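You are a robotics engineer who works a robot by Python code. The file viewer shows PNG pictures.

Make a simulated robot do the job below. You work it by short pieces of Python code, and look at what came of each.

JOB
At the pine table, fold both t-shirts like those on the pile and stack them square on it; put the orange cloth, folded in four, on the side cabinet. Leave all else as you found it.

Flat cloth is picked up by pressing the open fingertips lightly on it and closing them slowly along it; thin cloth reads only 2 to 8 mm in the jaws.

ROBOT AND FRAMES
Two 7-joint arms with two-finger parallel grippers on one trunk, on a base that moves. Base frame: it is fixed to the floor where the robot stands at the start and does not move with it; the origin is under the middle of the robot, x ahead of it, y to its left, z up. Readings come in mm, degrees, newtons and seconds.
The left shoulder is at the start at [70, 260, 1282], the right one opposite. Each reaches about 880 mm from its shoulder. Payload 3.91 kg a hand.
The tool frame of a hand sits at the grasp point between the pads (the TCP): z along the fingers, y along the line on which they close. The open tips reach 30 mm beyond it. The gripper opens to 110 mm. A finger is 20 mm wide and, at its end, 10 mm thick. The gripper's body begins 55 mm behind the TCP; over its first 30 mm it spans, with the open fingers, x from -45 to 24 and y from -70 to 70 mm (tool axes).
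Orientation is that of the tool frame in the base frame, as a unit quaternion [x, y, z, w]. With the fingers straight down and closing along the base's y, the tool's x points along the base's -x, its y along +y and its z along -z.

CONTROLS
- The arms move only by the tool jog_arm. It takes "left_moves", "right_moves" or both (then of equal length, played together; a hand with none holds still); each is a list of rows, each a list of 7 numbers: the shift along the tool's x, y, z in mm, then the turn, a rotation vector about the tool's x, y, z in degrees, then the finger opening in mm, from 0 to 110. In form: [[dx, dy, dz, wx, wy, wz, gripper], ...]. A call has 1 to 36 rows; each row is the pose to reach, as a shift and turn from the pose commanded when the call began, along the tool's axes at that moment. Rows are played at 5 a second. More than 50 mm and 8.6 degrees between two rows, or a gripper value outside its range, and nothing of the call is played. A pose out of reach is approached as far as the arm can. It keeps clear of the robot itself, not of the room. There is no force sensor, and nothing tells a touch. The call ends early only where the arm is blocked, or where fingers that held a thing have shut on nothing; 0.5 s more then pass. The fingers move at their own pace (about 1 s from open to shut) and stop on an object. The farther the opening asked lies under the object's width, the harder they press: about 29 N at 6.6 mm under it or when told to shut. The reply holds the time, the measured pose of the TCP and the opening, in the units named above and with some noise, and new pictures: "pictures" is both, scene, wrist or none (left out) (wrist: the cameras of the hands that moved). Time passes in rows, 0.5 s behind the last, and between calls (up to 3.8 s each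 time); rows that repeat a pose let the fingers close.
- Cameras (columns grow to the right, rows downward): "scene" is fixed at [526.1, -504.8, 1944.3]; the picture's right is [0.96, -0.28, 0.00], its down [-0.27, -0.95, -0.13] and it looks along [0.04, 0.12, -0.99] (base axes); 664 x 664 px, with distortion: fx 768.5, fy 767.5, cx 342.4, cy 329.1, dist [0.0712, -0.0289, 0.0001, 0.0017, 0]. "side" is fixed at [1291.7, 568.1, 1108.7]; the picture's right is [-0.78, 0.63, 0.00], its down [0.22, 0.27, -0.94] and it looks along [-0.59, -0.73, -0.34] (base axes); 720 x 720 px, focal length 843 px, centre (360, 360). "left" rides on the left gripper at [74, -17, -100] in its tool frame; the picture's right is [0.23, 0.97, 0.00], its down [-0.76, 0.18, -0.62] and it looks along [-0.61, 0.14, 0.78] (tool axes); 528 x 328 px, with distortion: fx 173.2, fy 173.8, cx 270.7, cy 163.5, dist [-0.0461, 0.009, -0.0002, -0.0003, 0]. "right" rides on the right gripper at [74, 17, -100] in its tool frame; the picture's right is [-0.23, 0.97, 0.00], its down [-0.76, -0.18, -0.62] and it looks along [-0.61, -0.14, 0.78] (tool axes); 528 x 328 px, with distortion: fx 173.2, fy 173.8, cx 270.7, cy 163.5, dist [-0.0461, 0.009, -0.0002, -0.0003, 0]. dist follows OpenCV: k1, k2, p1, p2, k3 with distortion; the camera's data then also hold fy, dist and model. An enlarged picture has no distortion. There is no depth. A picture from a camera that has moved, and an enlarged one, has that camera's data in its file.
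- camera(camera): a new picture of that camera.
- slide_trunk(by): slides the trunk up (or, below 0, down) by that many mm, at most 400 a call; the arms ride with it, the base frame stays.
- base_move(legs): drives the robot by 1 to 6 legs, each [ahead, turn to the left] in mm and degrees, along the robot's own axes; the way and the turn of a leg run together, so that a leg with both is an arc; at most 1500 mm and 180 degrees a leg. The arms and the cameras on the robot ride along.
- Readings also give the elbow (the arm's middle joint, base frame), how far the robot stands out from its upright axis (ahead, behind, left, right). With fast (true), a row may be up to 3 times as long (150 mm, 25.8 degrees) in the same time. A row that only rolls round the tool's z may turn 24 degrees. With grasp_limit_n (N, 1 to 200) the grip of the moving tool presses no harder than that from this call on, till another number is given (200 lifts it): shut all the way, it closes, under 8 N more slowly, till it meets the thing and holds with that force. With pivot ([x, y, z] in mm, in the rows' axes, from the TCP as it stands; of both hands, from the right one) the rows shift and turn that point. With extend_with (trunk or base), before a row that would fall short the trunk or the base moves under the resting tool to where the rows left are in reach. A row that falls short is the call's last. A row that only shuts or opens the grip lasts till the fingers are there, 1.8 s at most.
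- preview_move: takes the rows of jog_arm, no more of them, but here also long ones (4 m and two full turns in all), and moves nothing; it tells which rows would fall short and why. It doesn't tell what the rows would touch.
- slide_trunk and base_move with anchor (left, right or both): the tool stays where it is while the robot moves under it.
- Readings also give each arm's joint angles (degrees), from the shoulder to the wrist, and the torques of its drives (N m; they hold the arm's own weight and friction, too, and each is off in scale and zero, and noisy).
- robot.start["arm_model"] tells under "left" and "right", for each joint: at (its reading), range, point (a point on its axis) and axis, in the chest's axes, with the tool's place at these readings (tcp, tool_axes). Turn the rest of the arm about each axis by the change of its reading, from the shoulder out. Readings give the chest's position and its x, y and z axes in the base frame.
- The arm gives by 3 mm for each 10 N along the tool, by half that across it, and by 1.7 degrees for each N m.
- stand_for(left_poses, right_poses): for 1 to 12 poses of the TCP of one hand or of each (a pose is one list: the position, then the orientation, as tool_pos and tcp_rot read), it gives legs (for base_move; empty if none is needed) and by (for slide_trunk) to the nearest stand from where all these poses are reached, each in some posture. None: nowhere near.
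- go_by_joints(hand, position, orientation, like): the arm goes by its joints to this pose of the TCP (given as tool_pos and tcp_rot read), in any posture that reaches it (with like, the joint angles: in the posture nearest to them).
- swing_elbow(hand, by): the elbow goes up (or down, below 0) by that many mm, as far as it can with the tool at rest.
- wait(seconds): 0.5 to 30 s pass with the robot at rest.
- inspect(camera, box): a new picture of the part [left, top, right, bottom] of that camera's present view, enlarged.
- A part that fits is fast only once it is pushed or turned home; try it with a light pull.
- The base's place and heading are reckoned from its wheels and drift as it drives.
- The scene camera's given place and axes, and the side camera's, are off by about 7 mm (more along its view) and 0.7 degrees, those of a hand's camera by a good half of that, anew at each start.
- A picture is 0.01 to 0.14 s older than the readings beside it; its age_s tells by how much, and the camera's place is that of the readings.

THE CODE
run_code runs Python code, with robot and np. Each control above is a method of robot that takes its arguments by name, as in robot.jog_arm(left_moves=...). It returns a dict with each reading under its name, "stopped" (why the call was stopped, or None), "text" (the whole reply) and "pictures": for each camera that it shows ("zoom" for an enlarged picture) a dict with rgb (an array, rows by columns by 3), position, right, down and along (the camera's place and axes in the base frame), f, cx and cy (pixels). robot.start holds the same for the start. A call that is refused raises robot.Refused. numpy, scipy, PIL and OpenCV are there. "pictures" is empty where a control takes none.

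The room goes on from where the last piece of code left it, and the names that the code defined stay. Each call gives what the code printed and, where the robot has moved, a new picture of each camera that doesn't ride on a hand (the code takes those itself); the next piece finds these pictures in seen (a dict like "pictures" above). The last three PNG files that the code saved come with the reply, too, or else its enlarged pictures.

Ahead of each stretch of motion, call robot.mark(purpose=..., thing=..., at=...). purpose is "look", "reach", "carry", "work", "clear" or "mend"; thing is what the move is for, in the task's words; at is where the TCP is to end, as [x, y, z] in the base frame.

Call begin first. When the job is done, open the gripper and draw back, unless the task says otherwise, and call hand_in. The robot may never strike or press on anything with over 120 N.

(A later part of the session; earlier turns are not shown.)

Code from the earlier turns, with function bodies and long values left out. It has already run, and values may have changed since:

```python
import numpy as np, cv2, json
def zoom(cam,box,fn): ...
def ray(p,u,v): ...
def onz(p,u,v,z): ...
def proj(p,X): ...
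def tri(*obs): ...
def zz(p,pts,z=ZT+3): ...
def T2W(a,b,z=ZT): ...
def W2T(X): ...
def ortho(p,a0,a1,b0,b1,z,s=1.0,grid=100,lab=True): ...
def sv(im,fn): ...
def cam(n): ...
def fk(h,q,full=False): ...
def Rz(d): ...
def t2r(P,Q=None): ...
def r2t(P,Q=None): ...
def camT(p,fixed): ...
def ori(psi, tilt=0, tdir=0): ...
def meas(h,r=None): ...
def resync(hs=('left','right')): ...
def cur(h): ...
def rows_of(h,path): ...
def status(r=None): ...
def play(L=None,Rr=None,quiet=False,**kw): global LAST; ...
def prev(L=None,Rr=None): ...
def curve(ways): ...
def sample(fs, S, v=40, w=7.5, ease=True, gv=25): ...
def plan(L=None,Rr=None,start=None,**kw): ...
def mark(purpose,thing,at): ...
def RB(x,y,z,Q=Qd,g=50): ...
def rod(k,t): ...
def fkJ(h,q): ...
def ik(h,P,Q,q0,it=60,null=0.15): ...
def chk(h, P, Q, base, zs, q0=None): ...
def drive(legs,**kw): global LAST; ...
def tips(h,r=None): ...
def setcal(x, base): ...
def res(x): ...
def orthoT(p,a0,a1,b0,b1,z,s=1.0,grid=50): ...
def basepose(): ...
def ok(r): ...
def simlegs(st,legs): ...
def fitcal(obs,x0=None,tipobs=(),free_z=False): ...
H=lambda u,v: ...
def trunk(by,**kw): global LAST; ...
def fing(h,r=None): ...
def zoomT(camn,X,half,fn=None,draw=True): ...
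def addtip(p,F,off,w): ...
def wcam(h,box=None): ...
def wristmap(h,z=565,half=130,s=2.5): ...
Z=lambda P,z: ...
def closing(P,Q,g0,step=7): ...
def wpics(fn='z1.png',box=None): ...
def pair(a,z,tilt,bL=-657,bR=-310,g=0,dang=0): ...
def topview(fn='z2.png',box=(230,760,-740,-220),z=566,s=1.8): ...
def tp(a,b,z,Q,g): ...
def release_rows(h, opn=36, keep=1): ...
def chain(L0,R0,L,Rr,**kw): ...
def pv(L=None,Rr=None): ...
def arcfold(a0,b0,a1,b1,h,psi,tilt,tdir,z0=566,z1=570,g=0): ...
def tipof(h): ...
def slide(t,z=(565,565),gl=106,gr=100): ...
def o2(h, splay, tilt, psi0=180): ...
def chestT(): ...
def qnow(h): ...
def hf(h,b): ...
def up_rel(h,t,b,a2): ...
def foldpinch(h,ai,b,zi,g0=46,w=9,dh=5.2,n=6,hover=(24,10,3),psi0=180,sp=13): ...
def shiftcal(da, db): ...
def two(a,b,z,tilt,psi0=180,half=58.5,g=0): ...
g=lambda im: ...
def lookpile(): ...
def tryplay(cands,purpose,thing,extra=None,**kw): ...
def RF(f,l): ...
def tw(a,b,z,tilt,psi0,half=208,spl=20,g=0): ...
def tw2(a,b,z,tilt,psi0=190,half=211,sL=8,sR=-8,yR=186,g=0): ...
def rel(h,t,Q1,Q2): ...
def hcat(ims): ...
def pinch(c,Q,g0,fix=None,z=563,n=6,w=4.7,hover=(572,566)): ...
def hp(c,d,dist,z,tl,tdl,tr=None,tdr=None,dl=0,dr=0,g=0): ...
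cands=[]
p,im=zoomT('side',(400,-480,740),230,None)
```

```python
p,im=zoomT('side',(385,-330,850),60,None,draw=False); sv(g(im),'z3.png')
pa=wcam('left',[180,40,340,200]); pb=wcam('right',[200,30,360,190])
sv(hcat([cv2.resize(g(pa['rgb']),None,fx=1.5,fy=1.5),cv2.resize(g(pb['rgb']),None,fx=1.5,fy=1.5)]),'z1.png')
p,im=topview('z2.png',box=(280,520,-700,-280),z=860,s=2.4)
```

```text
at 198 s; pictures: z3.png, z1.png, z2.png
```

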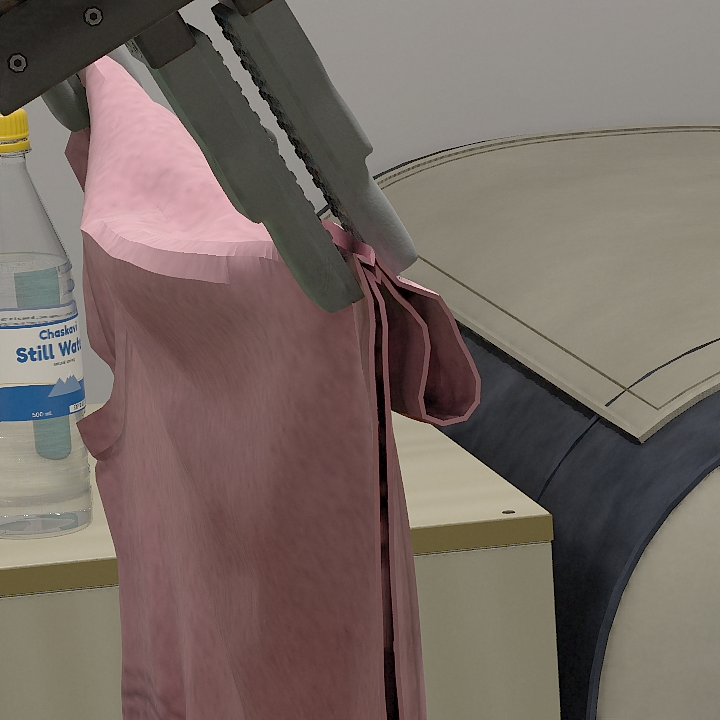

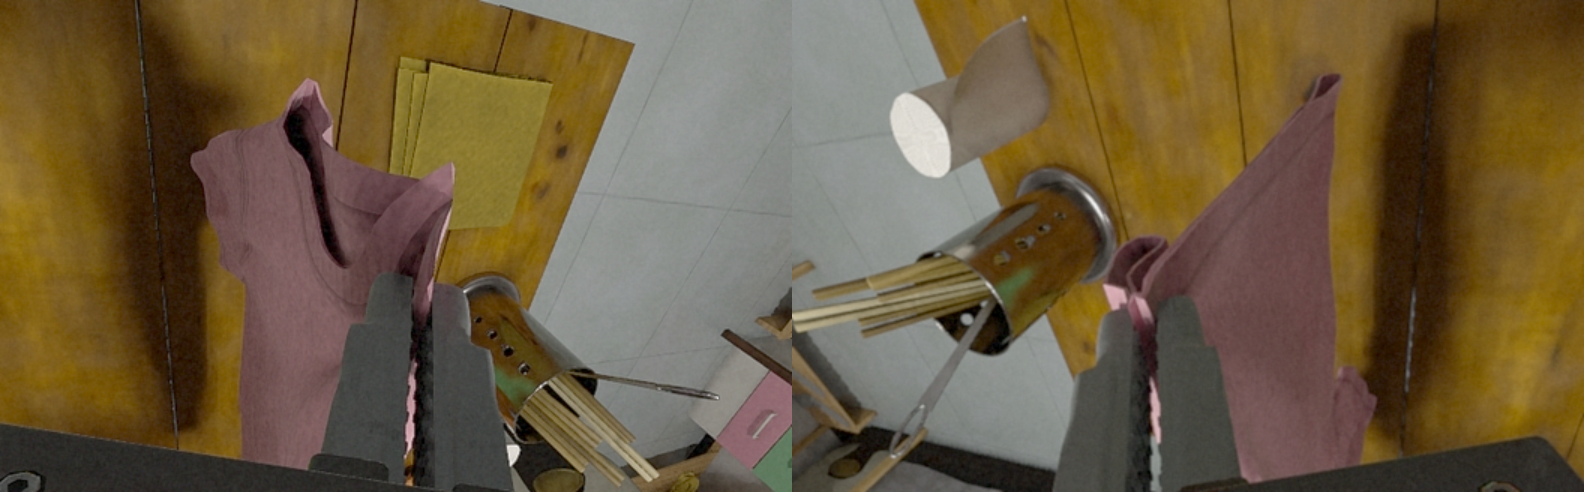

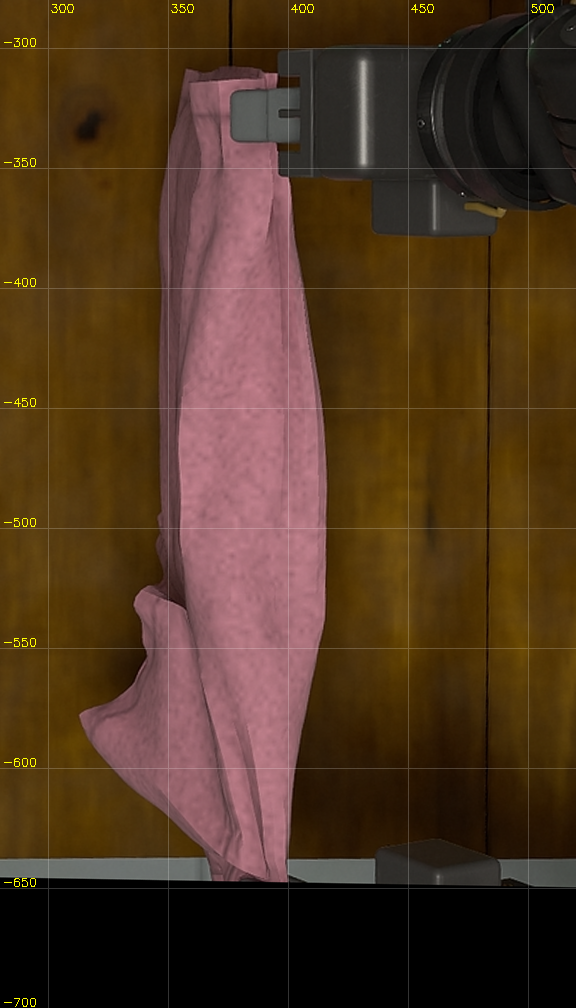

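```python
W=[pair(335,903,33,-648,-316),pair(277,900,38,-652,-310)]
pl,pr=plan([w[0] for w in W],[w[1] for w in W],v=26)
r=tryplay([(pl,pr)],'work','pink t-shirt')
wpics(); p,im=zoomT('side',(280,-480,740),200,None); sv(g(im),'z3.png'); topview('z2.png',box=(150,450,-700,-280),z=860,s=2.2)
```

```text
0 6 every row is in reach
left tcp [ 276.  -651.7  898.4] err [-1.   0.3 -1.6] ang 0.4 w 3.5 q [93, 35, -106, 101, -55, -33, 54] elb [ 541. -857. 1178.]
right tcp [ 275.2 -309.   898.9] err [-1.8  1.  -1.1] ang 0.6 w 5.1 q [103, 10, -122, 101, -61, -30, 96] elb [ 431. -111. 1243.]
t 200.0 chest [ 896. -371. 1172.] stopped None
at 201 s; pictures: scene, side, z1.png, z3.png, z2.png
```

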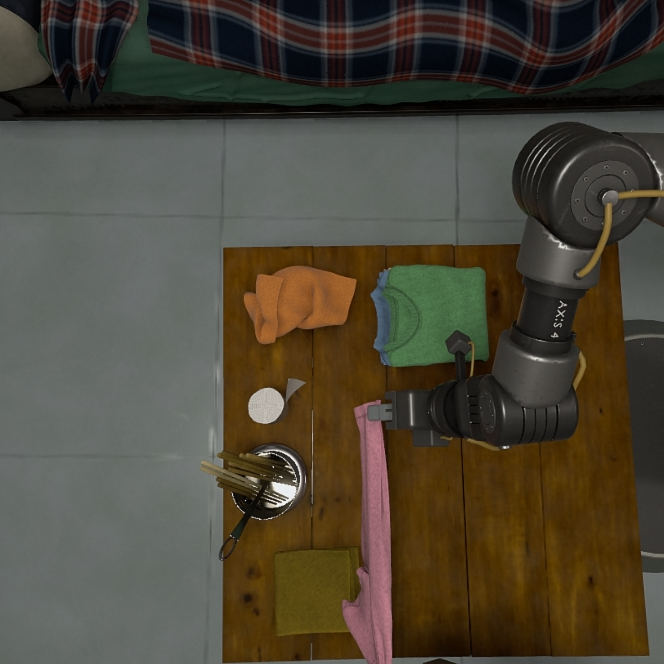

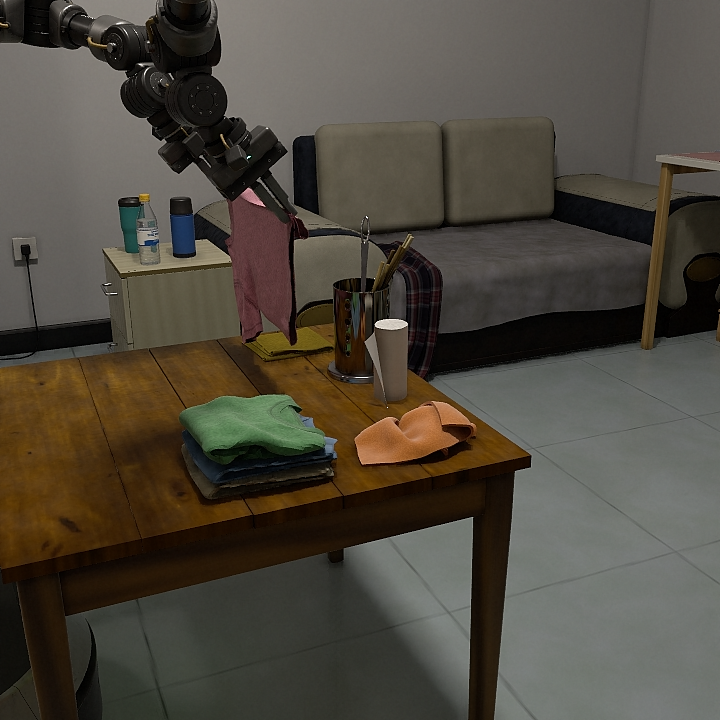

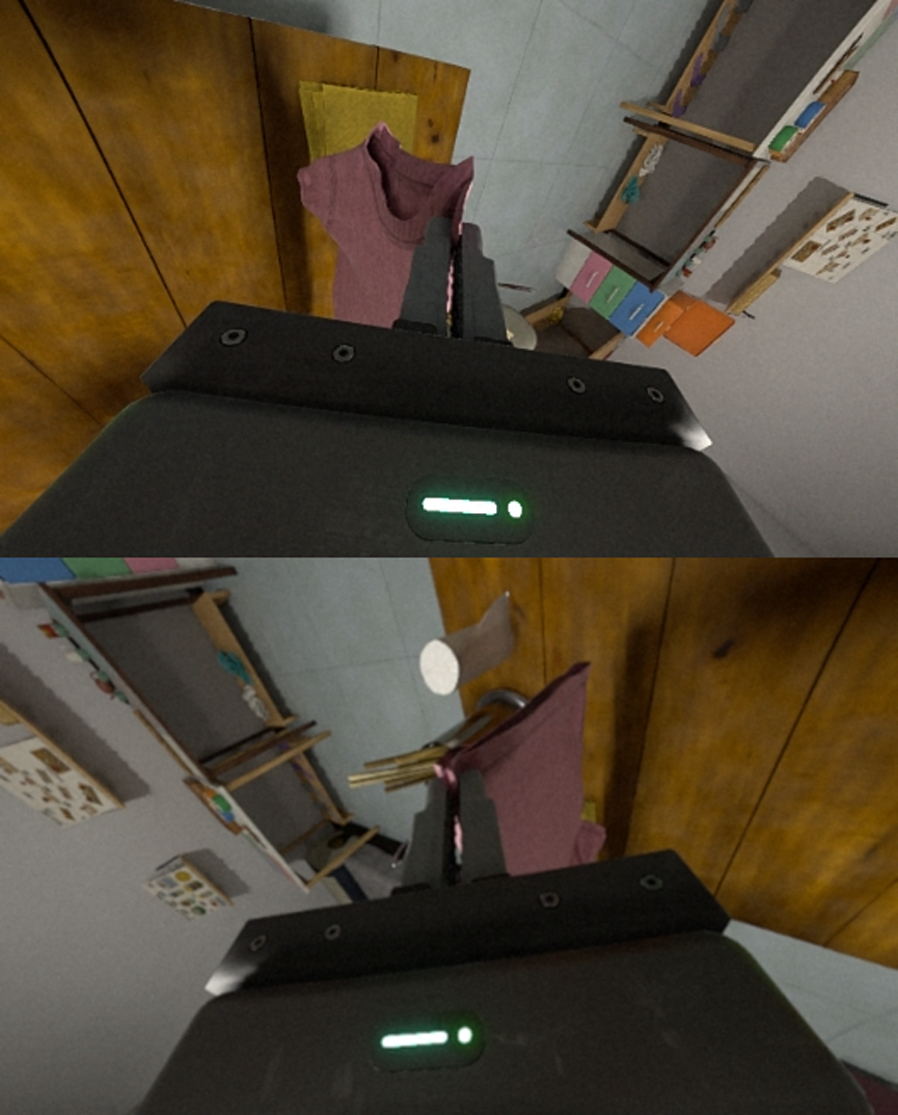

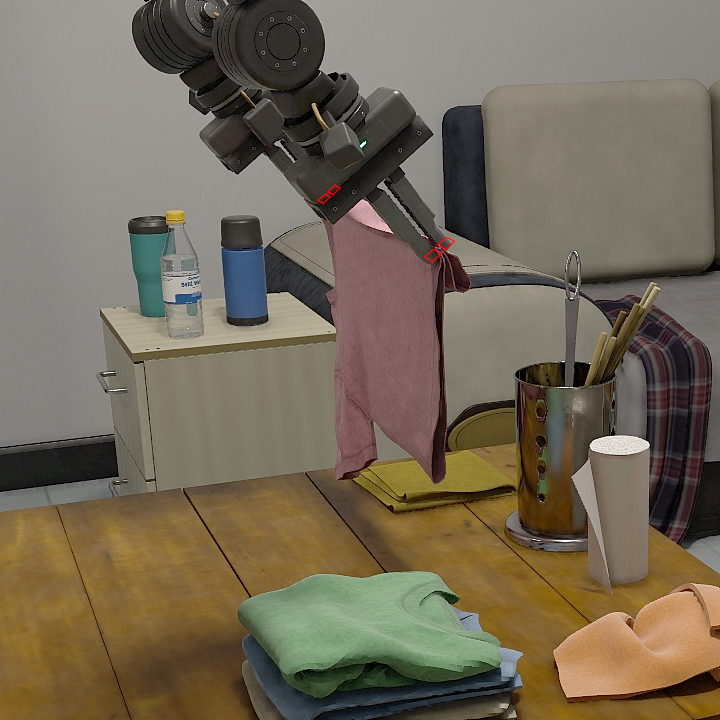

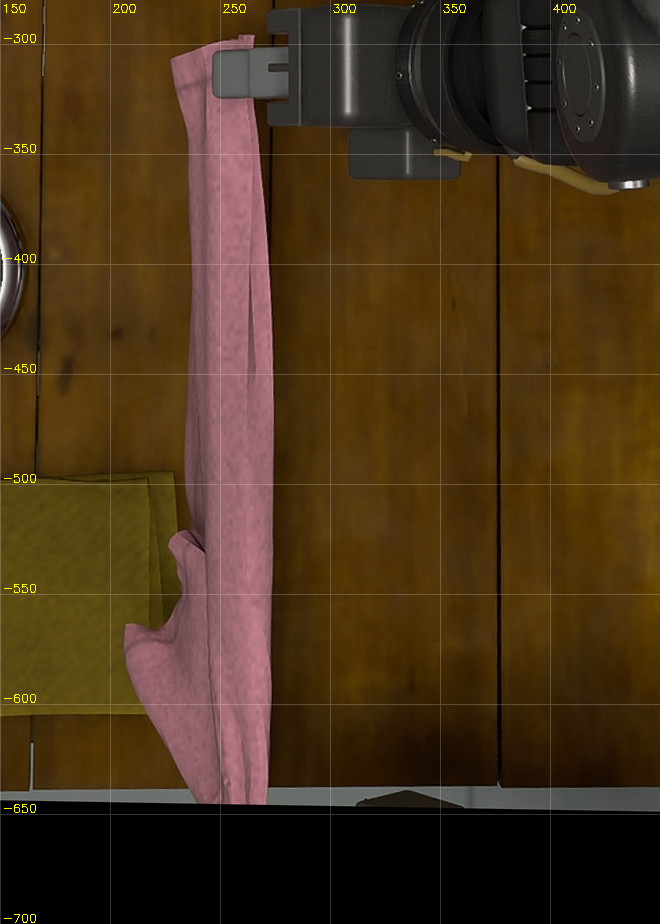

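```python
W=[pair(a,z,t,-652,-310) for a,z,t in ((322,872,30),(412,800,20),(512,703,15),(588,630,20),(632,598,30))]
pl,pr=plan([w[0] for w in W],[w[1] for w in W],v=30)
r=tryplay([(pl,pr)],'work','pink t-shirt')
wpics(); p,im=zoomT('side',(480,-480,600),170,None); sv(g(im),'z3.png'); topview('z2.png')
```

```text
0 17 right hand would fall short: row 17 (row 17: joint 3, 5 at its end (1 is at the shoulder); short by 7.0 mm and 3.0 degrees; another posture of the arm reaches the last po
NOTHING PLAYED
at 201 s; pictures: scene, side, z1.png, z3.png, z2.png
```

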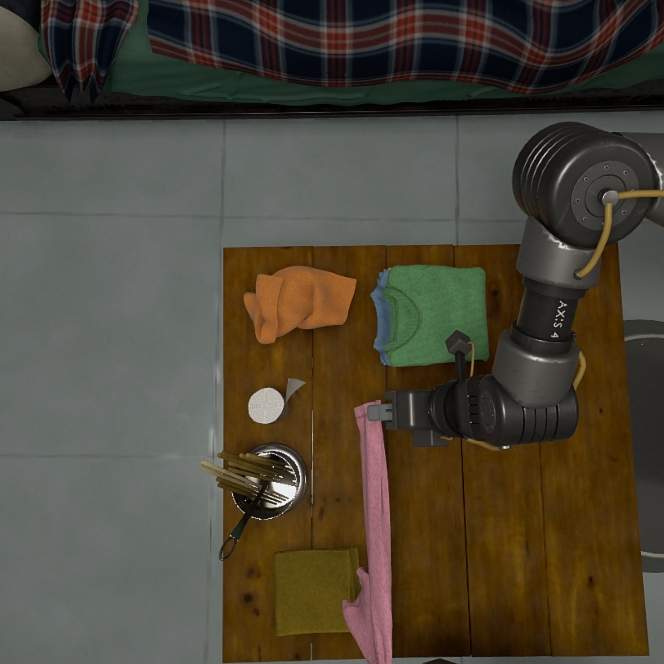

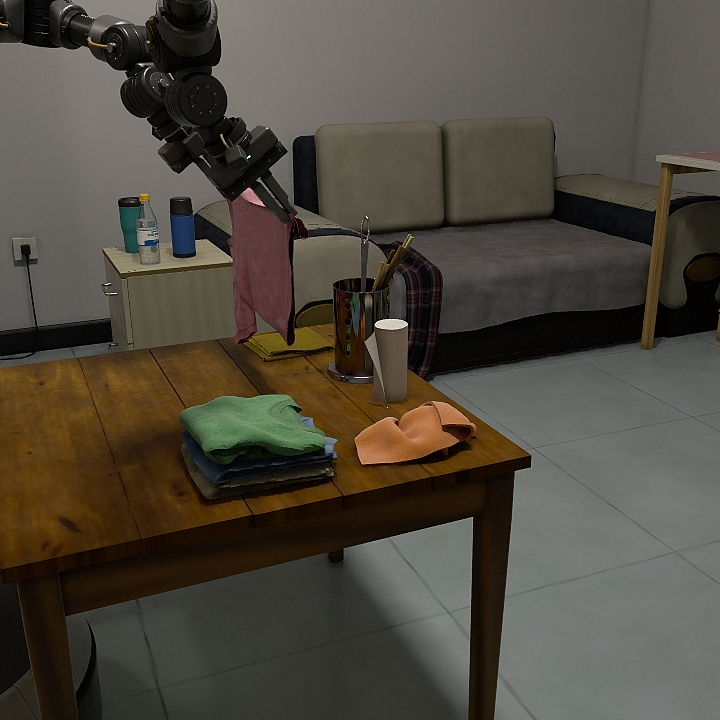

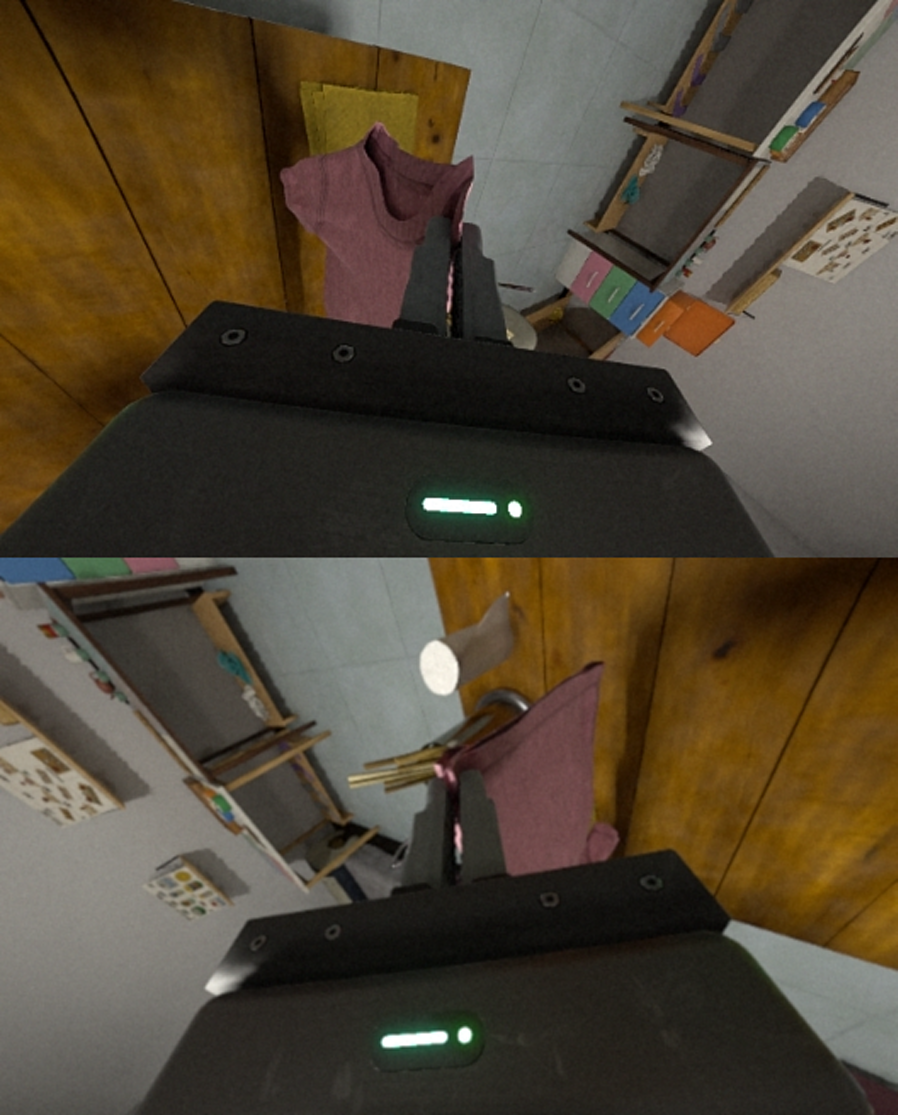

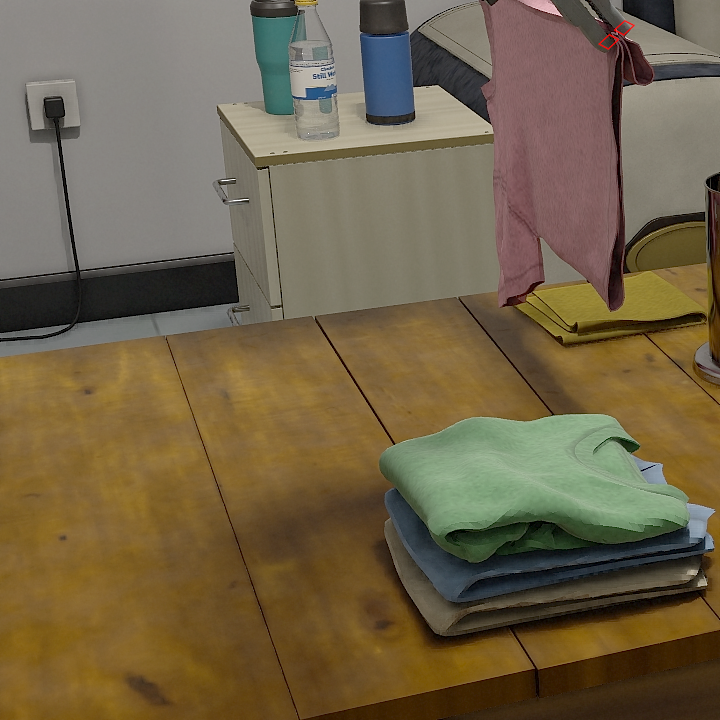

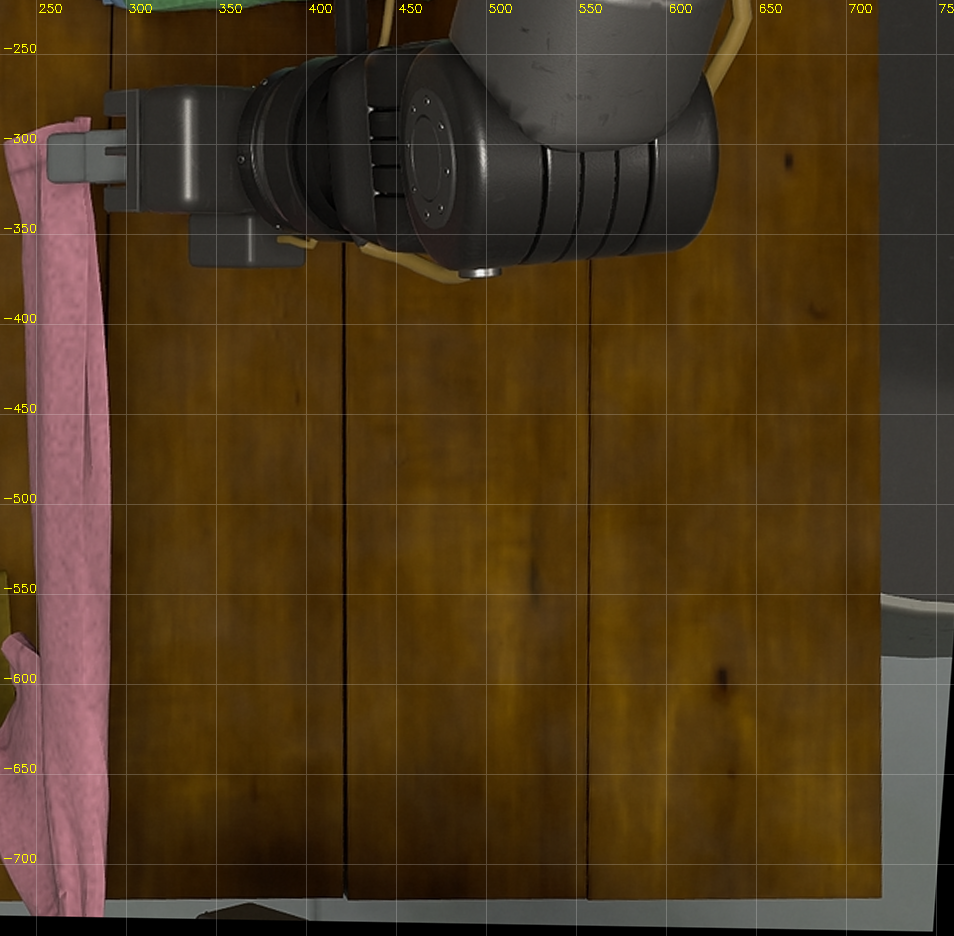

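```python
def relrows(pose,opn=36,w=4.5,keep=1):
    P,Q,_=pose; y=Q[:,1]*np.sign(Q[2,1])
    return [(P+y*keep*(o-w)/2+[0,0,0.5],Q,o) for o in (opn*.45,opn*.8,opn)]
def mk(aend,tR,sR,tL=30):
    Lw=[];Rw=[]
    for k,(a,z,t) in enumerate(((322,872,30),(412,800,20),(507,703,15),(aend-44,630,20),(aend,598,30))):
        l,r=pair(a,z,t,-652,-310)
        tr=t if k<3 else (min(t,tR*.7) if k==3 else tR)
        tl=t if k<4 else tL
        f=(0,0,.3,.7,1)[k]
        tipl=l[0]+30*l[1][:,2]; tipr=r[0]+30*r[1][:,2]
        Lw.append(tp(*tipl,o2('left',0,tl),0)); Rw.append(tp(*tipr,o2('right',sR*f,tr),0))
    return plan(Lw,Rw,v=30)
def ext(pl,pr):
    l=pl+relrows(pl[-1]); r=pr+relrows(pr[-1])
    l+=[(l[-1][0]-l[-1][1][:,2]*35,l[-1][1],36)]; r+=[(r[-1][0]-r[-1][1][:,2]*35,r[-1][1],36)]
    return l,r
for args in ((632,24,0),(620,30,0),(620,26,0),(625,28,8),(625,28,-8),(615,24,0)):
    pl,pr=mk(*args); print(args,pv(*ext(pl,pr))[:200])
```

```text
(632, 24, 0) every row is in reach
(620, 30, 0) right hand would fall short: row 17, 21 (row 17: joint 3, 5 at its end (1 is at the shoulder); short by 4.0 mm and 1.0 degrees; another posture of the arm reaches the last pose)
(620, 26, 0) right hand would fall short: row 21 (row 21: joint 3, 5 at its end (1 is at the shoulder); short by 7.0 mm and 0.0 degrees; another posture of the arm reaches the last pose)
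(625, 28, 8) every row is in reach
(625, 28, -8) right hand would fall short: row 17, 19, 21 (row 17: joint 3, 5 at its end (1 is at the shoulder); short by 6.0 mm and 2.0 degrees; another posture of the arm reaches the last pose)
(615, 24, 0) every row is in reach
at 201 s; pictures: scene, side
```

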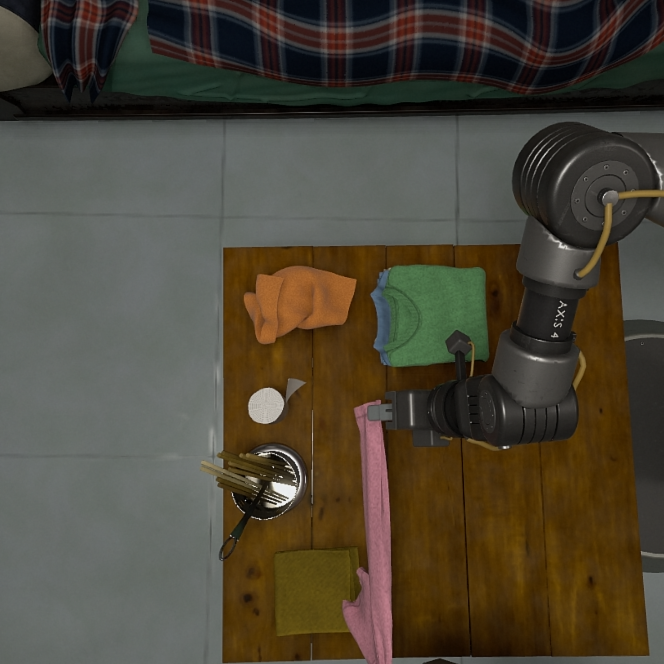

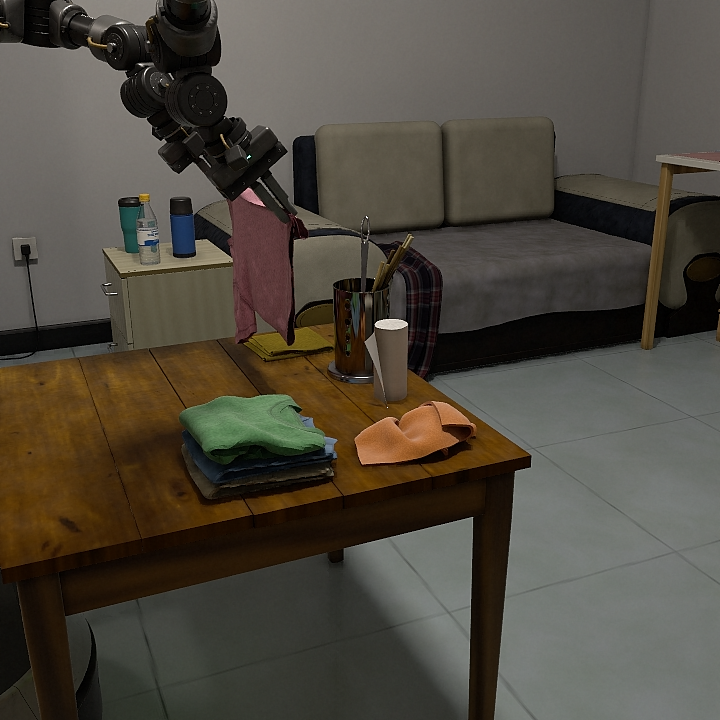

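```python
r=tryplay([mk(628,28,8),mk(625,28,8)],'work','pink t-shirt',extra=ext)
wpics(); p,im=zoomT('side',(480,-480,600),170,None); sv(g(im),'z3.png'); topview('z2.png')
```

```text
0 17 every row is in reach
left tcp [ 629.1 -651.2  597.6] err [ 1.1  0.8 -0.4] ang 0.5 w 3.5 q [42, 41, -136, 113, 48, -63, -15] elb [ 687. -884.  934.]
right tcp [ 627.5 -306.6  599.4] err [ 0.5 -0.7  1.2] ang 0.6 w 4.7 q [49, 6, -128, 108, -63, -80, 107] elb [ 531. -126.  908.]
t 205.3 chest [ 896. -370. 1172.] stopped None
at 205 s; pictures: scene, side, z1.png, z3.png, z2.png
```

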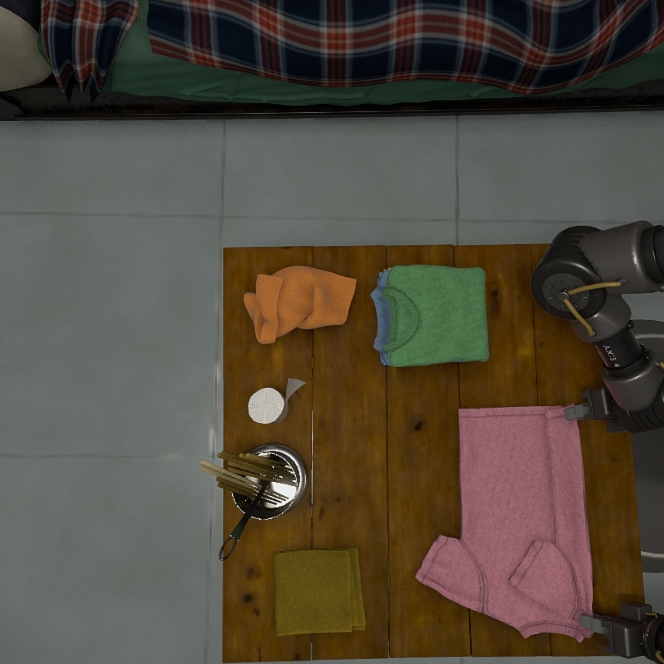

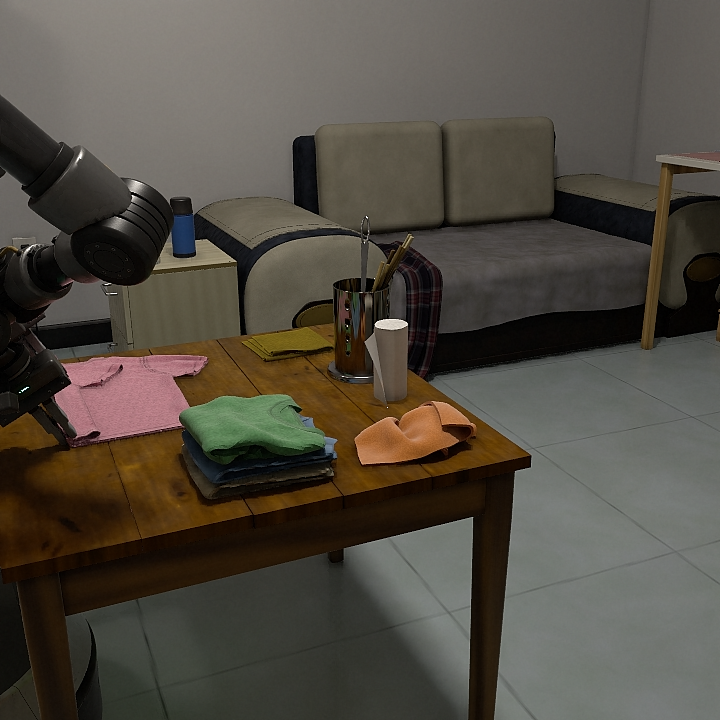

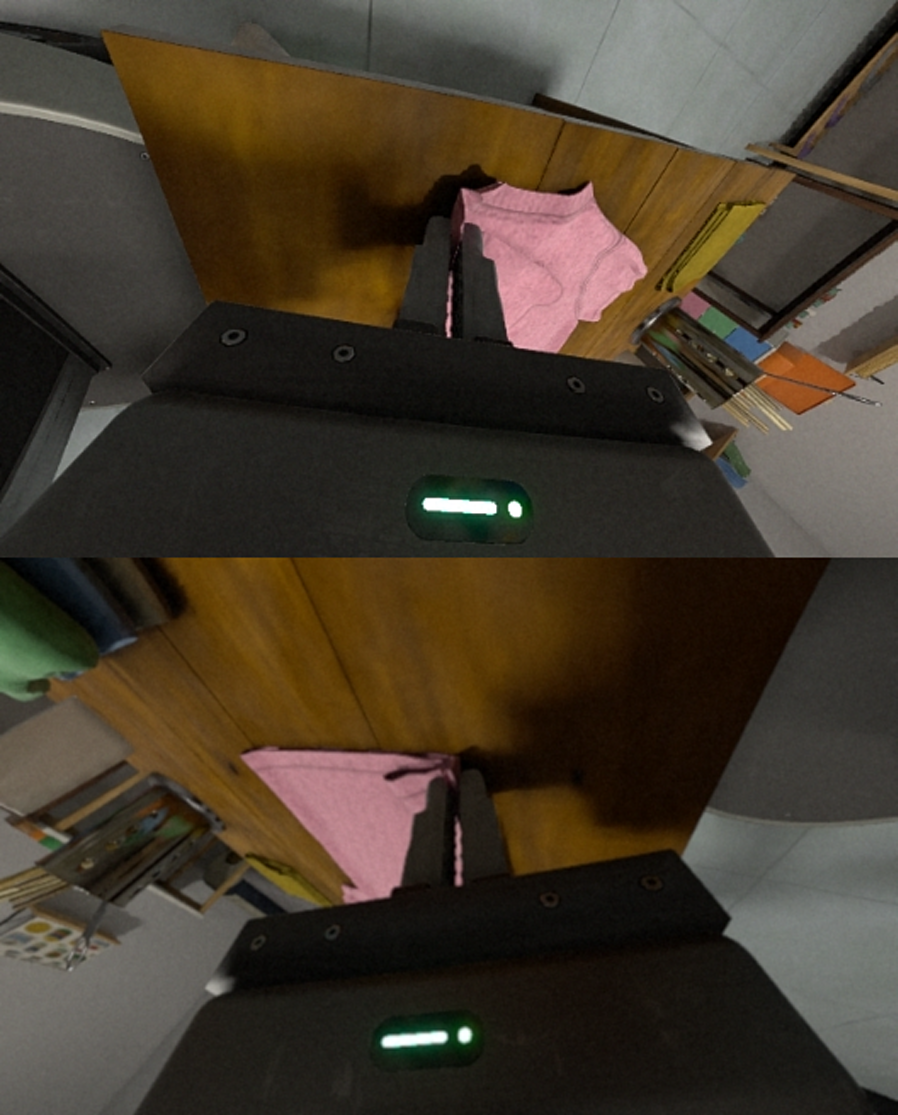

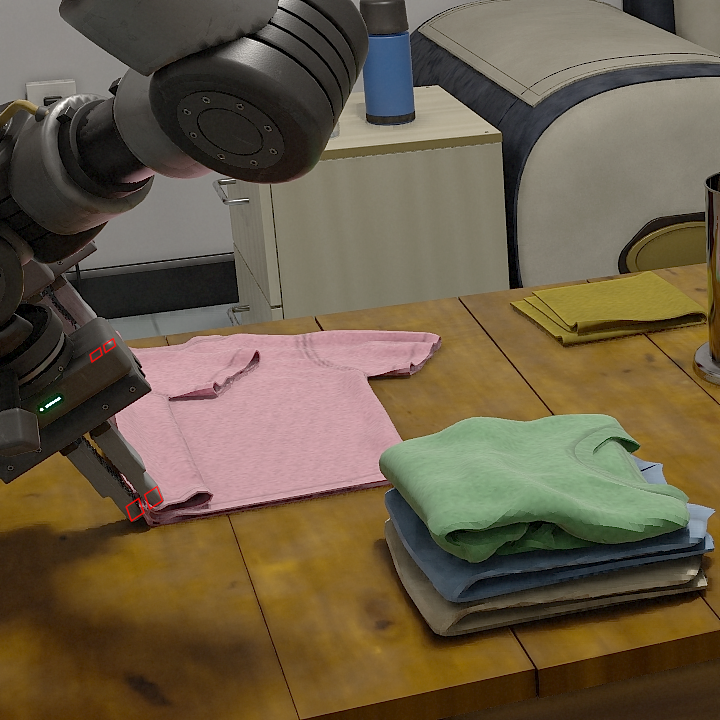

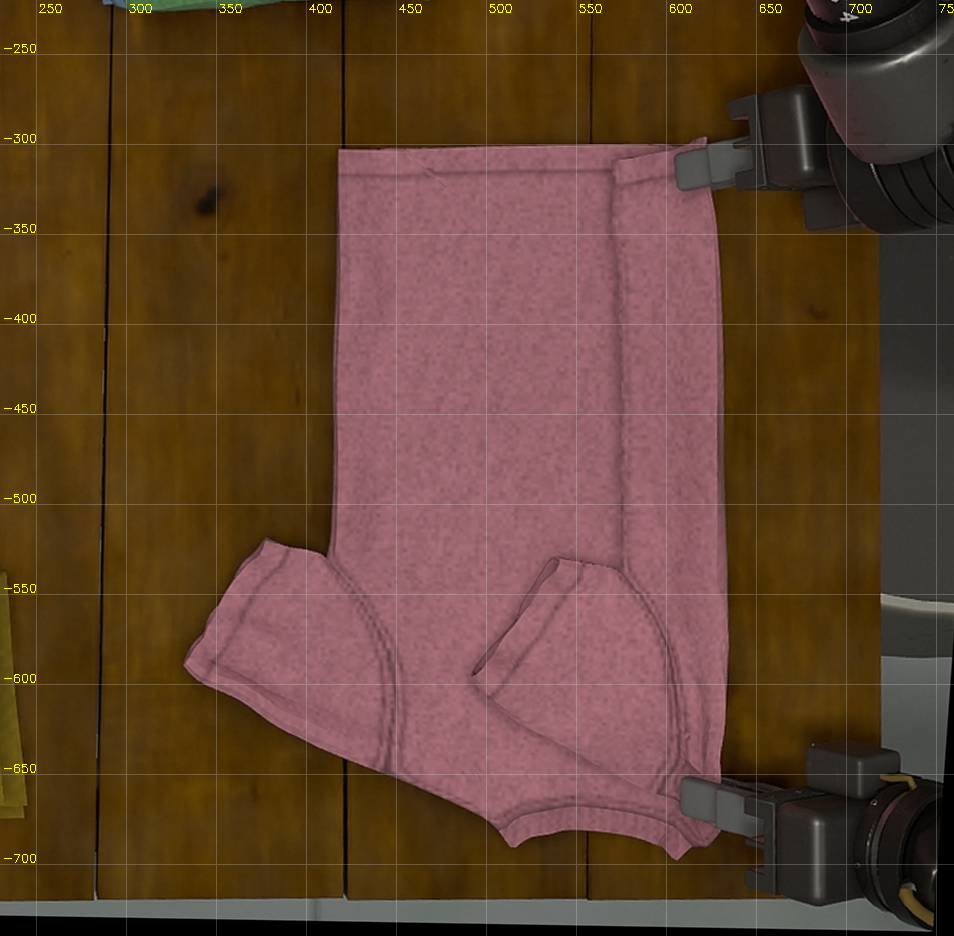

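```python
import linecache
ks=[k for k in linecache.cache if not k.endswith('.py')]
print(len(ks),ks[:3],ks[-3:])
src={k:''.join(linecache.cache[k][2]) for k in ks if len(linecache.cache[k])>2}
for k,s in src.items():
    if 'arcfold(' in s or 'foldpinch(' in s: print(k,len(s),'arcfold(' in s,'foldpinch(' in s)
```

```text
90 ['code0', 'code1', 'code2'] ['code87', 'code88', 'code89']
code38 978 True False
code40 273 True False
code54 696 False True
code89 302 True True
at 205 s; pictures: none, as the robot has not moved
```

```python
l0,r0=release_rows('left'),release_rows('right')
PL,QLc,_=l0[-1]; PR,QRc,_=r0[-1]
hemP=(424,-315); slvP=(343,-586)
cands=[]
for tl2,tr2,sr in ((25,18,8),(20,12,8),(28,22,10),(15,10,5)):
    cands.append(chain(l0,r0,[(PL+[12,0,16],QLc,36),(PL+[-5,0,60],ori(90,tl2,180),36),tp(440,-612,630,ori(90,10,180),32),tp(*slvP,580,ori(90),32)],
                  [(PR+[12,0,16],QRc,36),(PR+[-5,0,60],o2('right',sr,tr2),36),tp(490,-313,625,o2('right',3,8),32),tp(*hemP,580,ori(270),32)],v=lambda s:20 if s<1 else 42))
def ext(pl,pr):
    l1=pl+[tp(*slvP,563,ori(90),32),tp(356,slvP[1],563,ori(90),0)]; r1=pr+[tp(*hemP,563,ori(270),32),tp(437,hemP[1],563,ori(270),0)]
    return chain(l1,r1,arcfold(356,slvP[1],574,slvP[1],85,90,20,180,z1=575),arcfold(437,hemP[1],508,hemP[1],34,270,20,180,z1=572),v=30)
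r=tryplay(cands,'reach','pink t-shirt',extra=ext)
sv(np.hstack([wristmap('left'),wristmap('right')]),'z1.png'); topview();
```

```text
0 14 every row is in reach
left tcp [ 343.  -586.2  608.4] err [ 0.  -0.2 -1.6] ang 0.6 w 32.4 q [63, 7, -104, 43, -60, -6, 32] elb [ 516. -683.  996.]
right tcp [ 423.7 -314.2  609.5] err [-0.3  0.8 -0.5] ang 0.4 w 33.1 q [16, -6, -11, 75, -50, -93, -23] elb [ 675. -172.  820.]
t 209.5 chest [ 896. -371. 1173.] stopped None
at 209 s; pictures: scene, side, z1.png, z2.png
```

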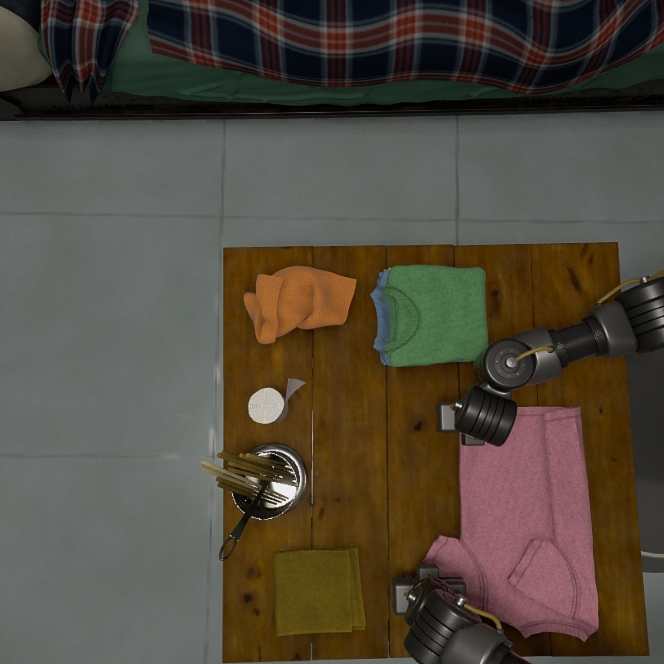

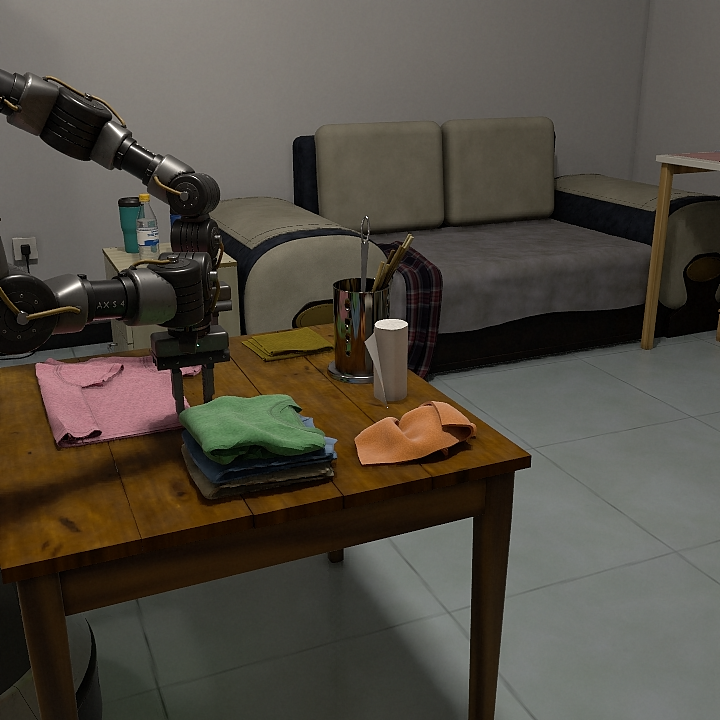

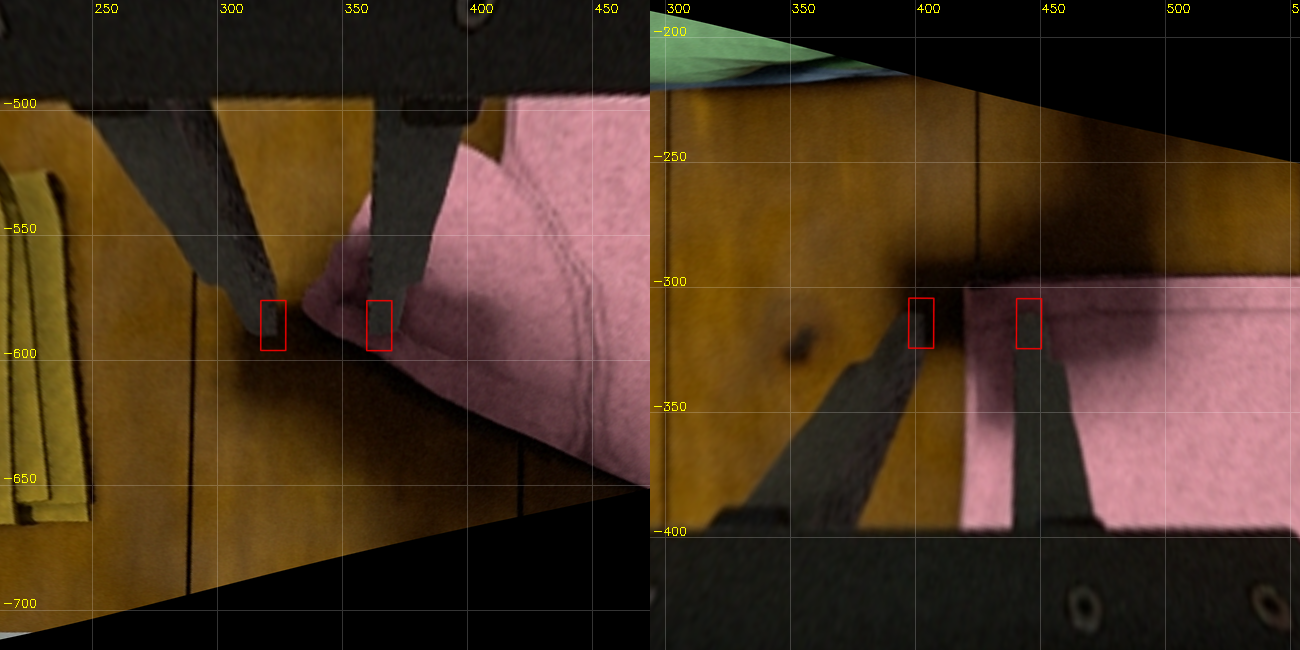

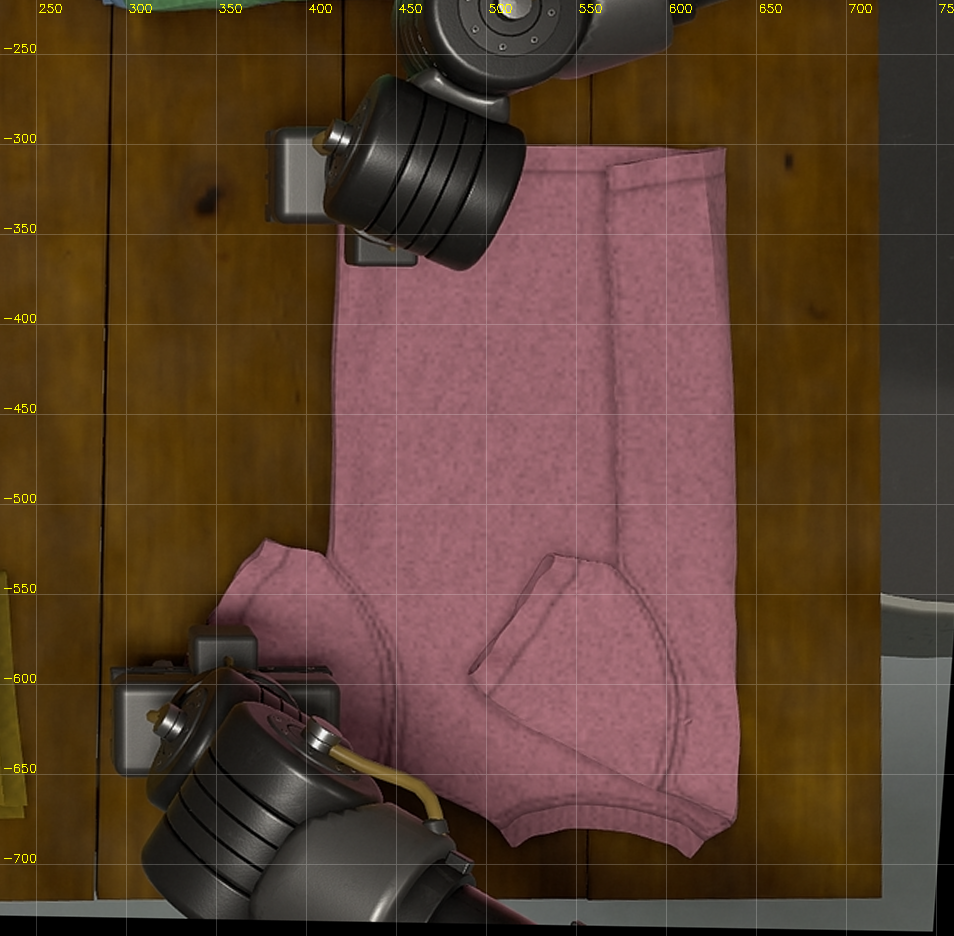

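```python
pl,pr=pinch((346,-580),ori(90),32,(1,0),n=4),pinch((429,-311),ori(270),32,(1,0),n=4)
r=tryplay([(pl,pr)],'work','pink t-shirt')
wpics('z1.png',[160,60,380,197])
```

```text
0 9 every row is in reach
left tcp [ 357.5 -579.5  595.4] err [-2.1  0.5  2.4] ang 0.2 w 3.9 q [62, 8, -103, 46, -58, -9, 34] elb [ 522. -688.  986.]
right tcp [ 441.8 -310.4  594.8] err [-0.8  0.6  1.8] ang 0.3 w 3.5 q [14, -4, -14, 76, -49, -90, -21] elb [ 689. -161.  813.]
t 211.6 chest [ 897. -370. 1173.] stopped None
at 212 s; pictures: scene, side, z1.png
```

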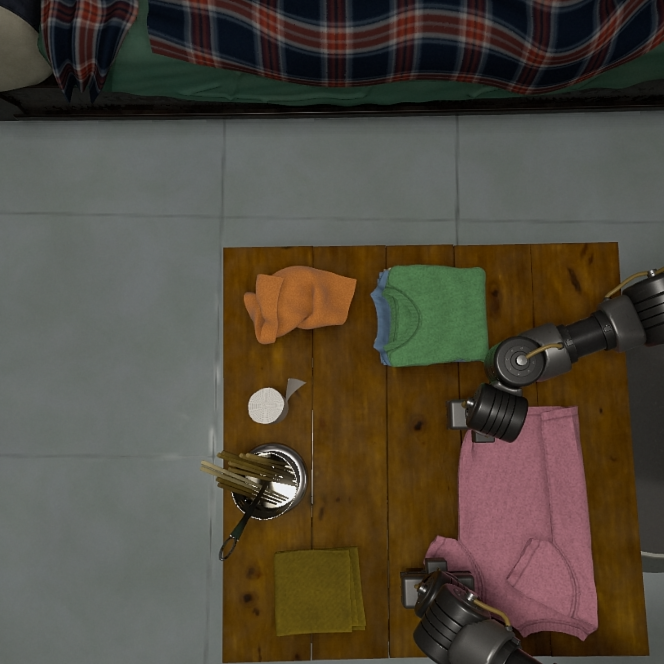

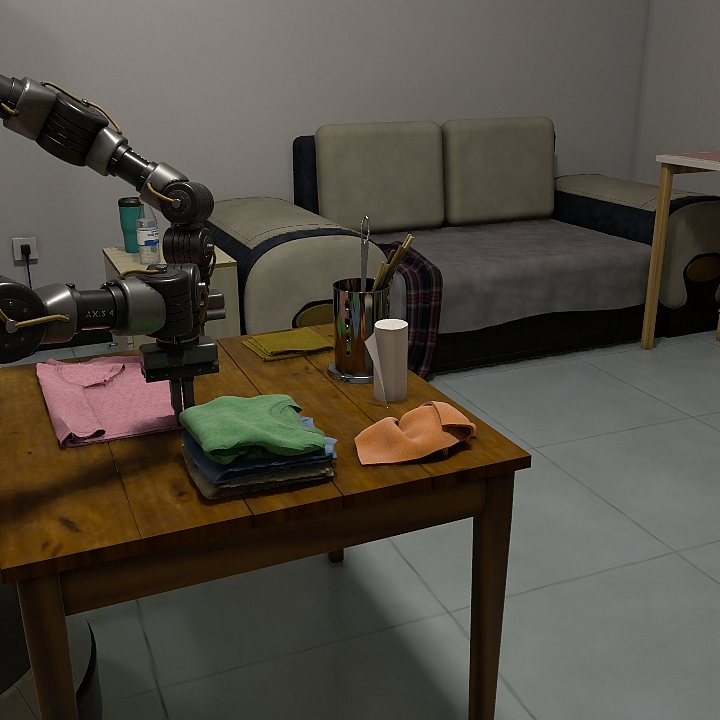

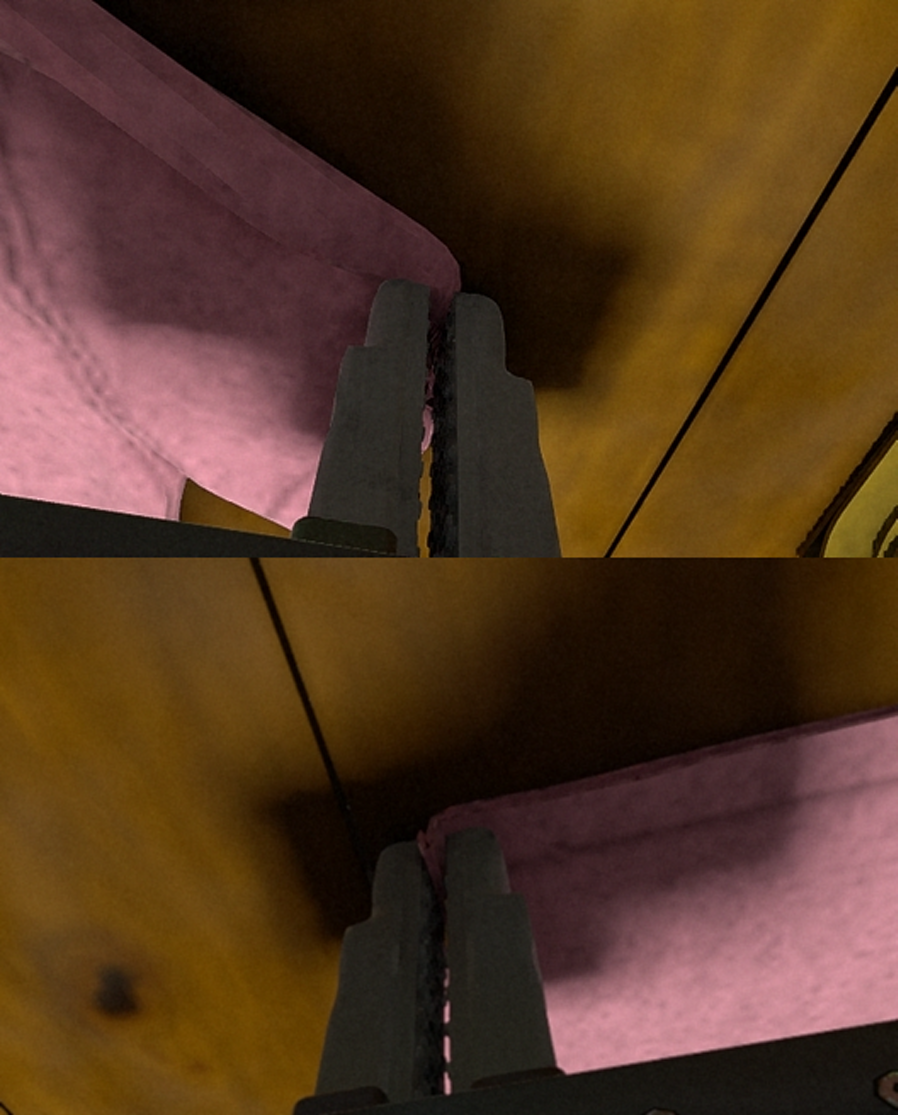

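```python
cands=[plan(arcfold(359.6,-580,591,-581,87,90,t,180,z1=575),arcfold(442.6,-311,513,-311,33,270,t,180,z1=572),v=28) for t in (20,14,8)]
r=tryplay(cands,'work','pink t-shirt')
wpics('z1.png',[130,40,410,214]); topview(); p,im=zoomT('side',(540,-480,580),120,None,draw=False); sv(g(im),'z3.png')
```

```text
0 13 every row is in reach
left tcp [ 601.3 -580.8  602.5] err [ 0.   0.2 -0.7] ang 0.6 w 3.5 q [49, 31, -116, 112, -37, -66, 53] elb [ 618. -829.  941.]
right tcp [ 523.3 -310.8  600.1] err [ 0.1  0.2 -0.1] ang 0.6 w 3.5 q [16, 19, -62, 100, -35, -81, 13] elb [680. -29. 825.]
t 214.8 chest [ 896. -371. 1172.] stopped None
at 215 s; pictures: scene, side, z1.png, z2.png, z3.png
```

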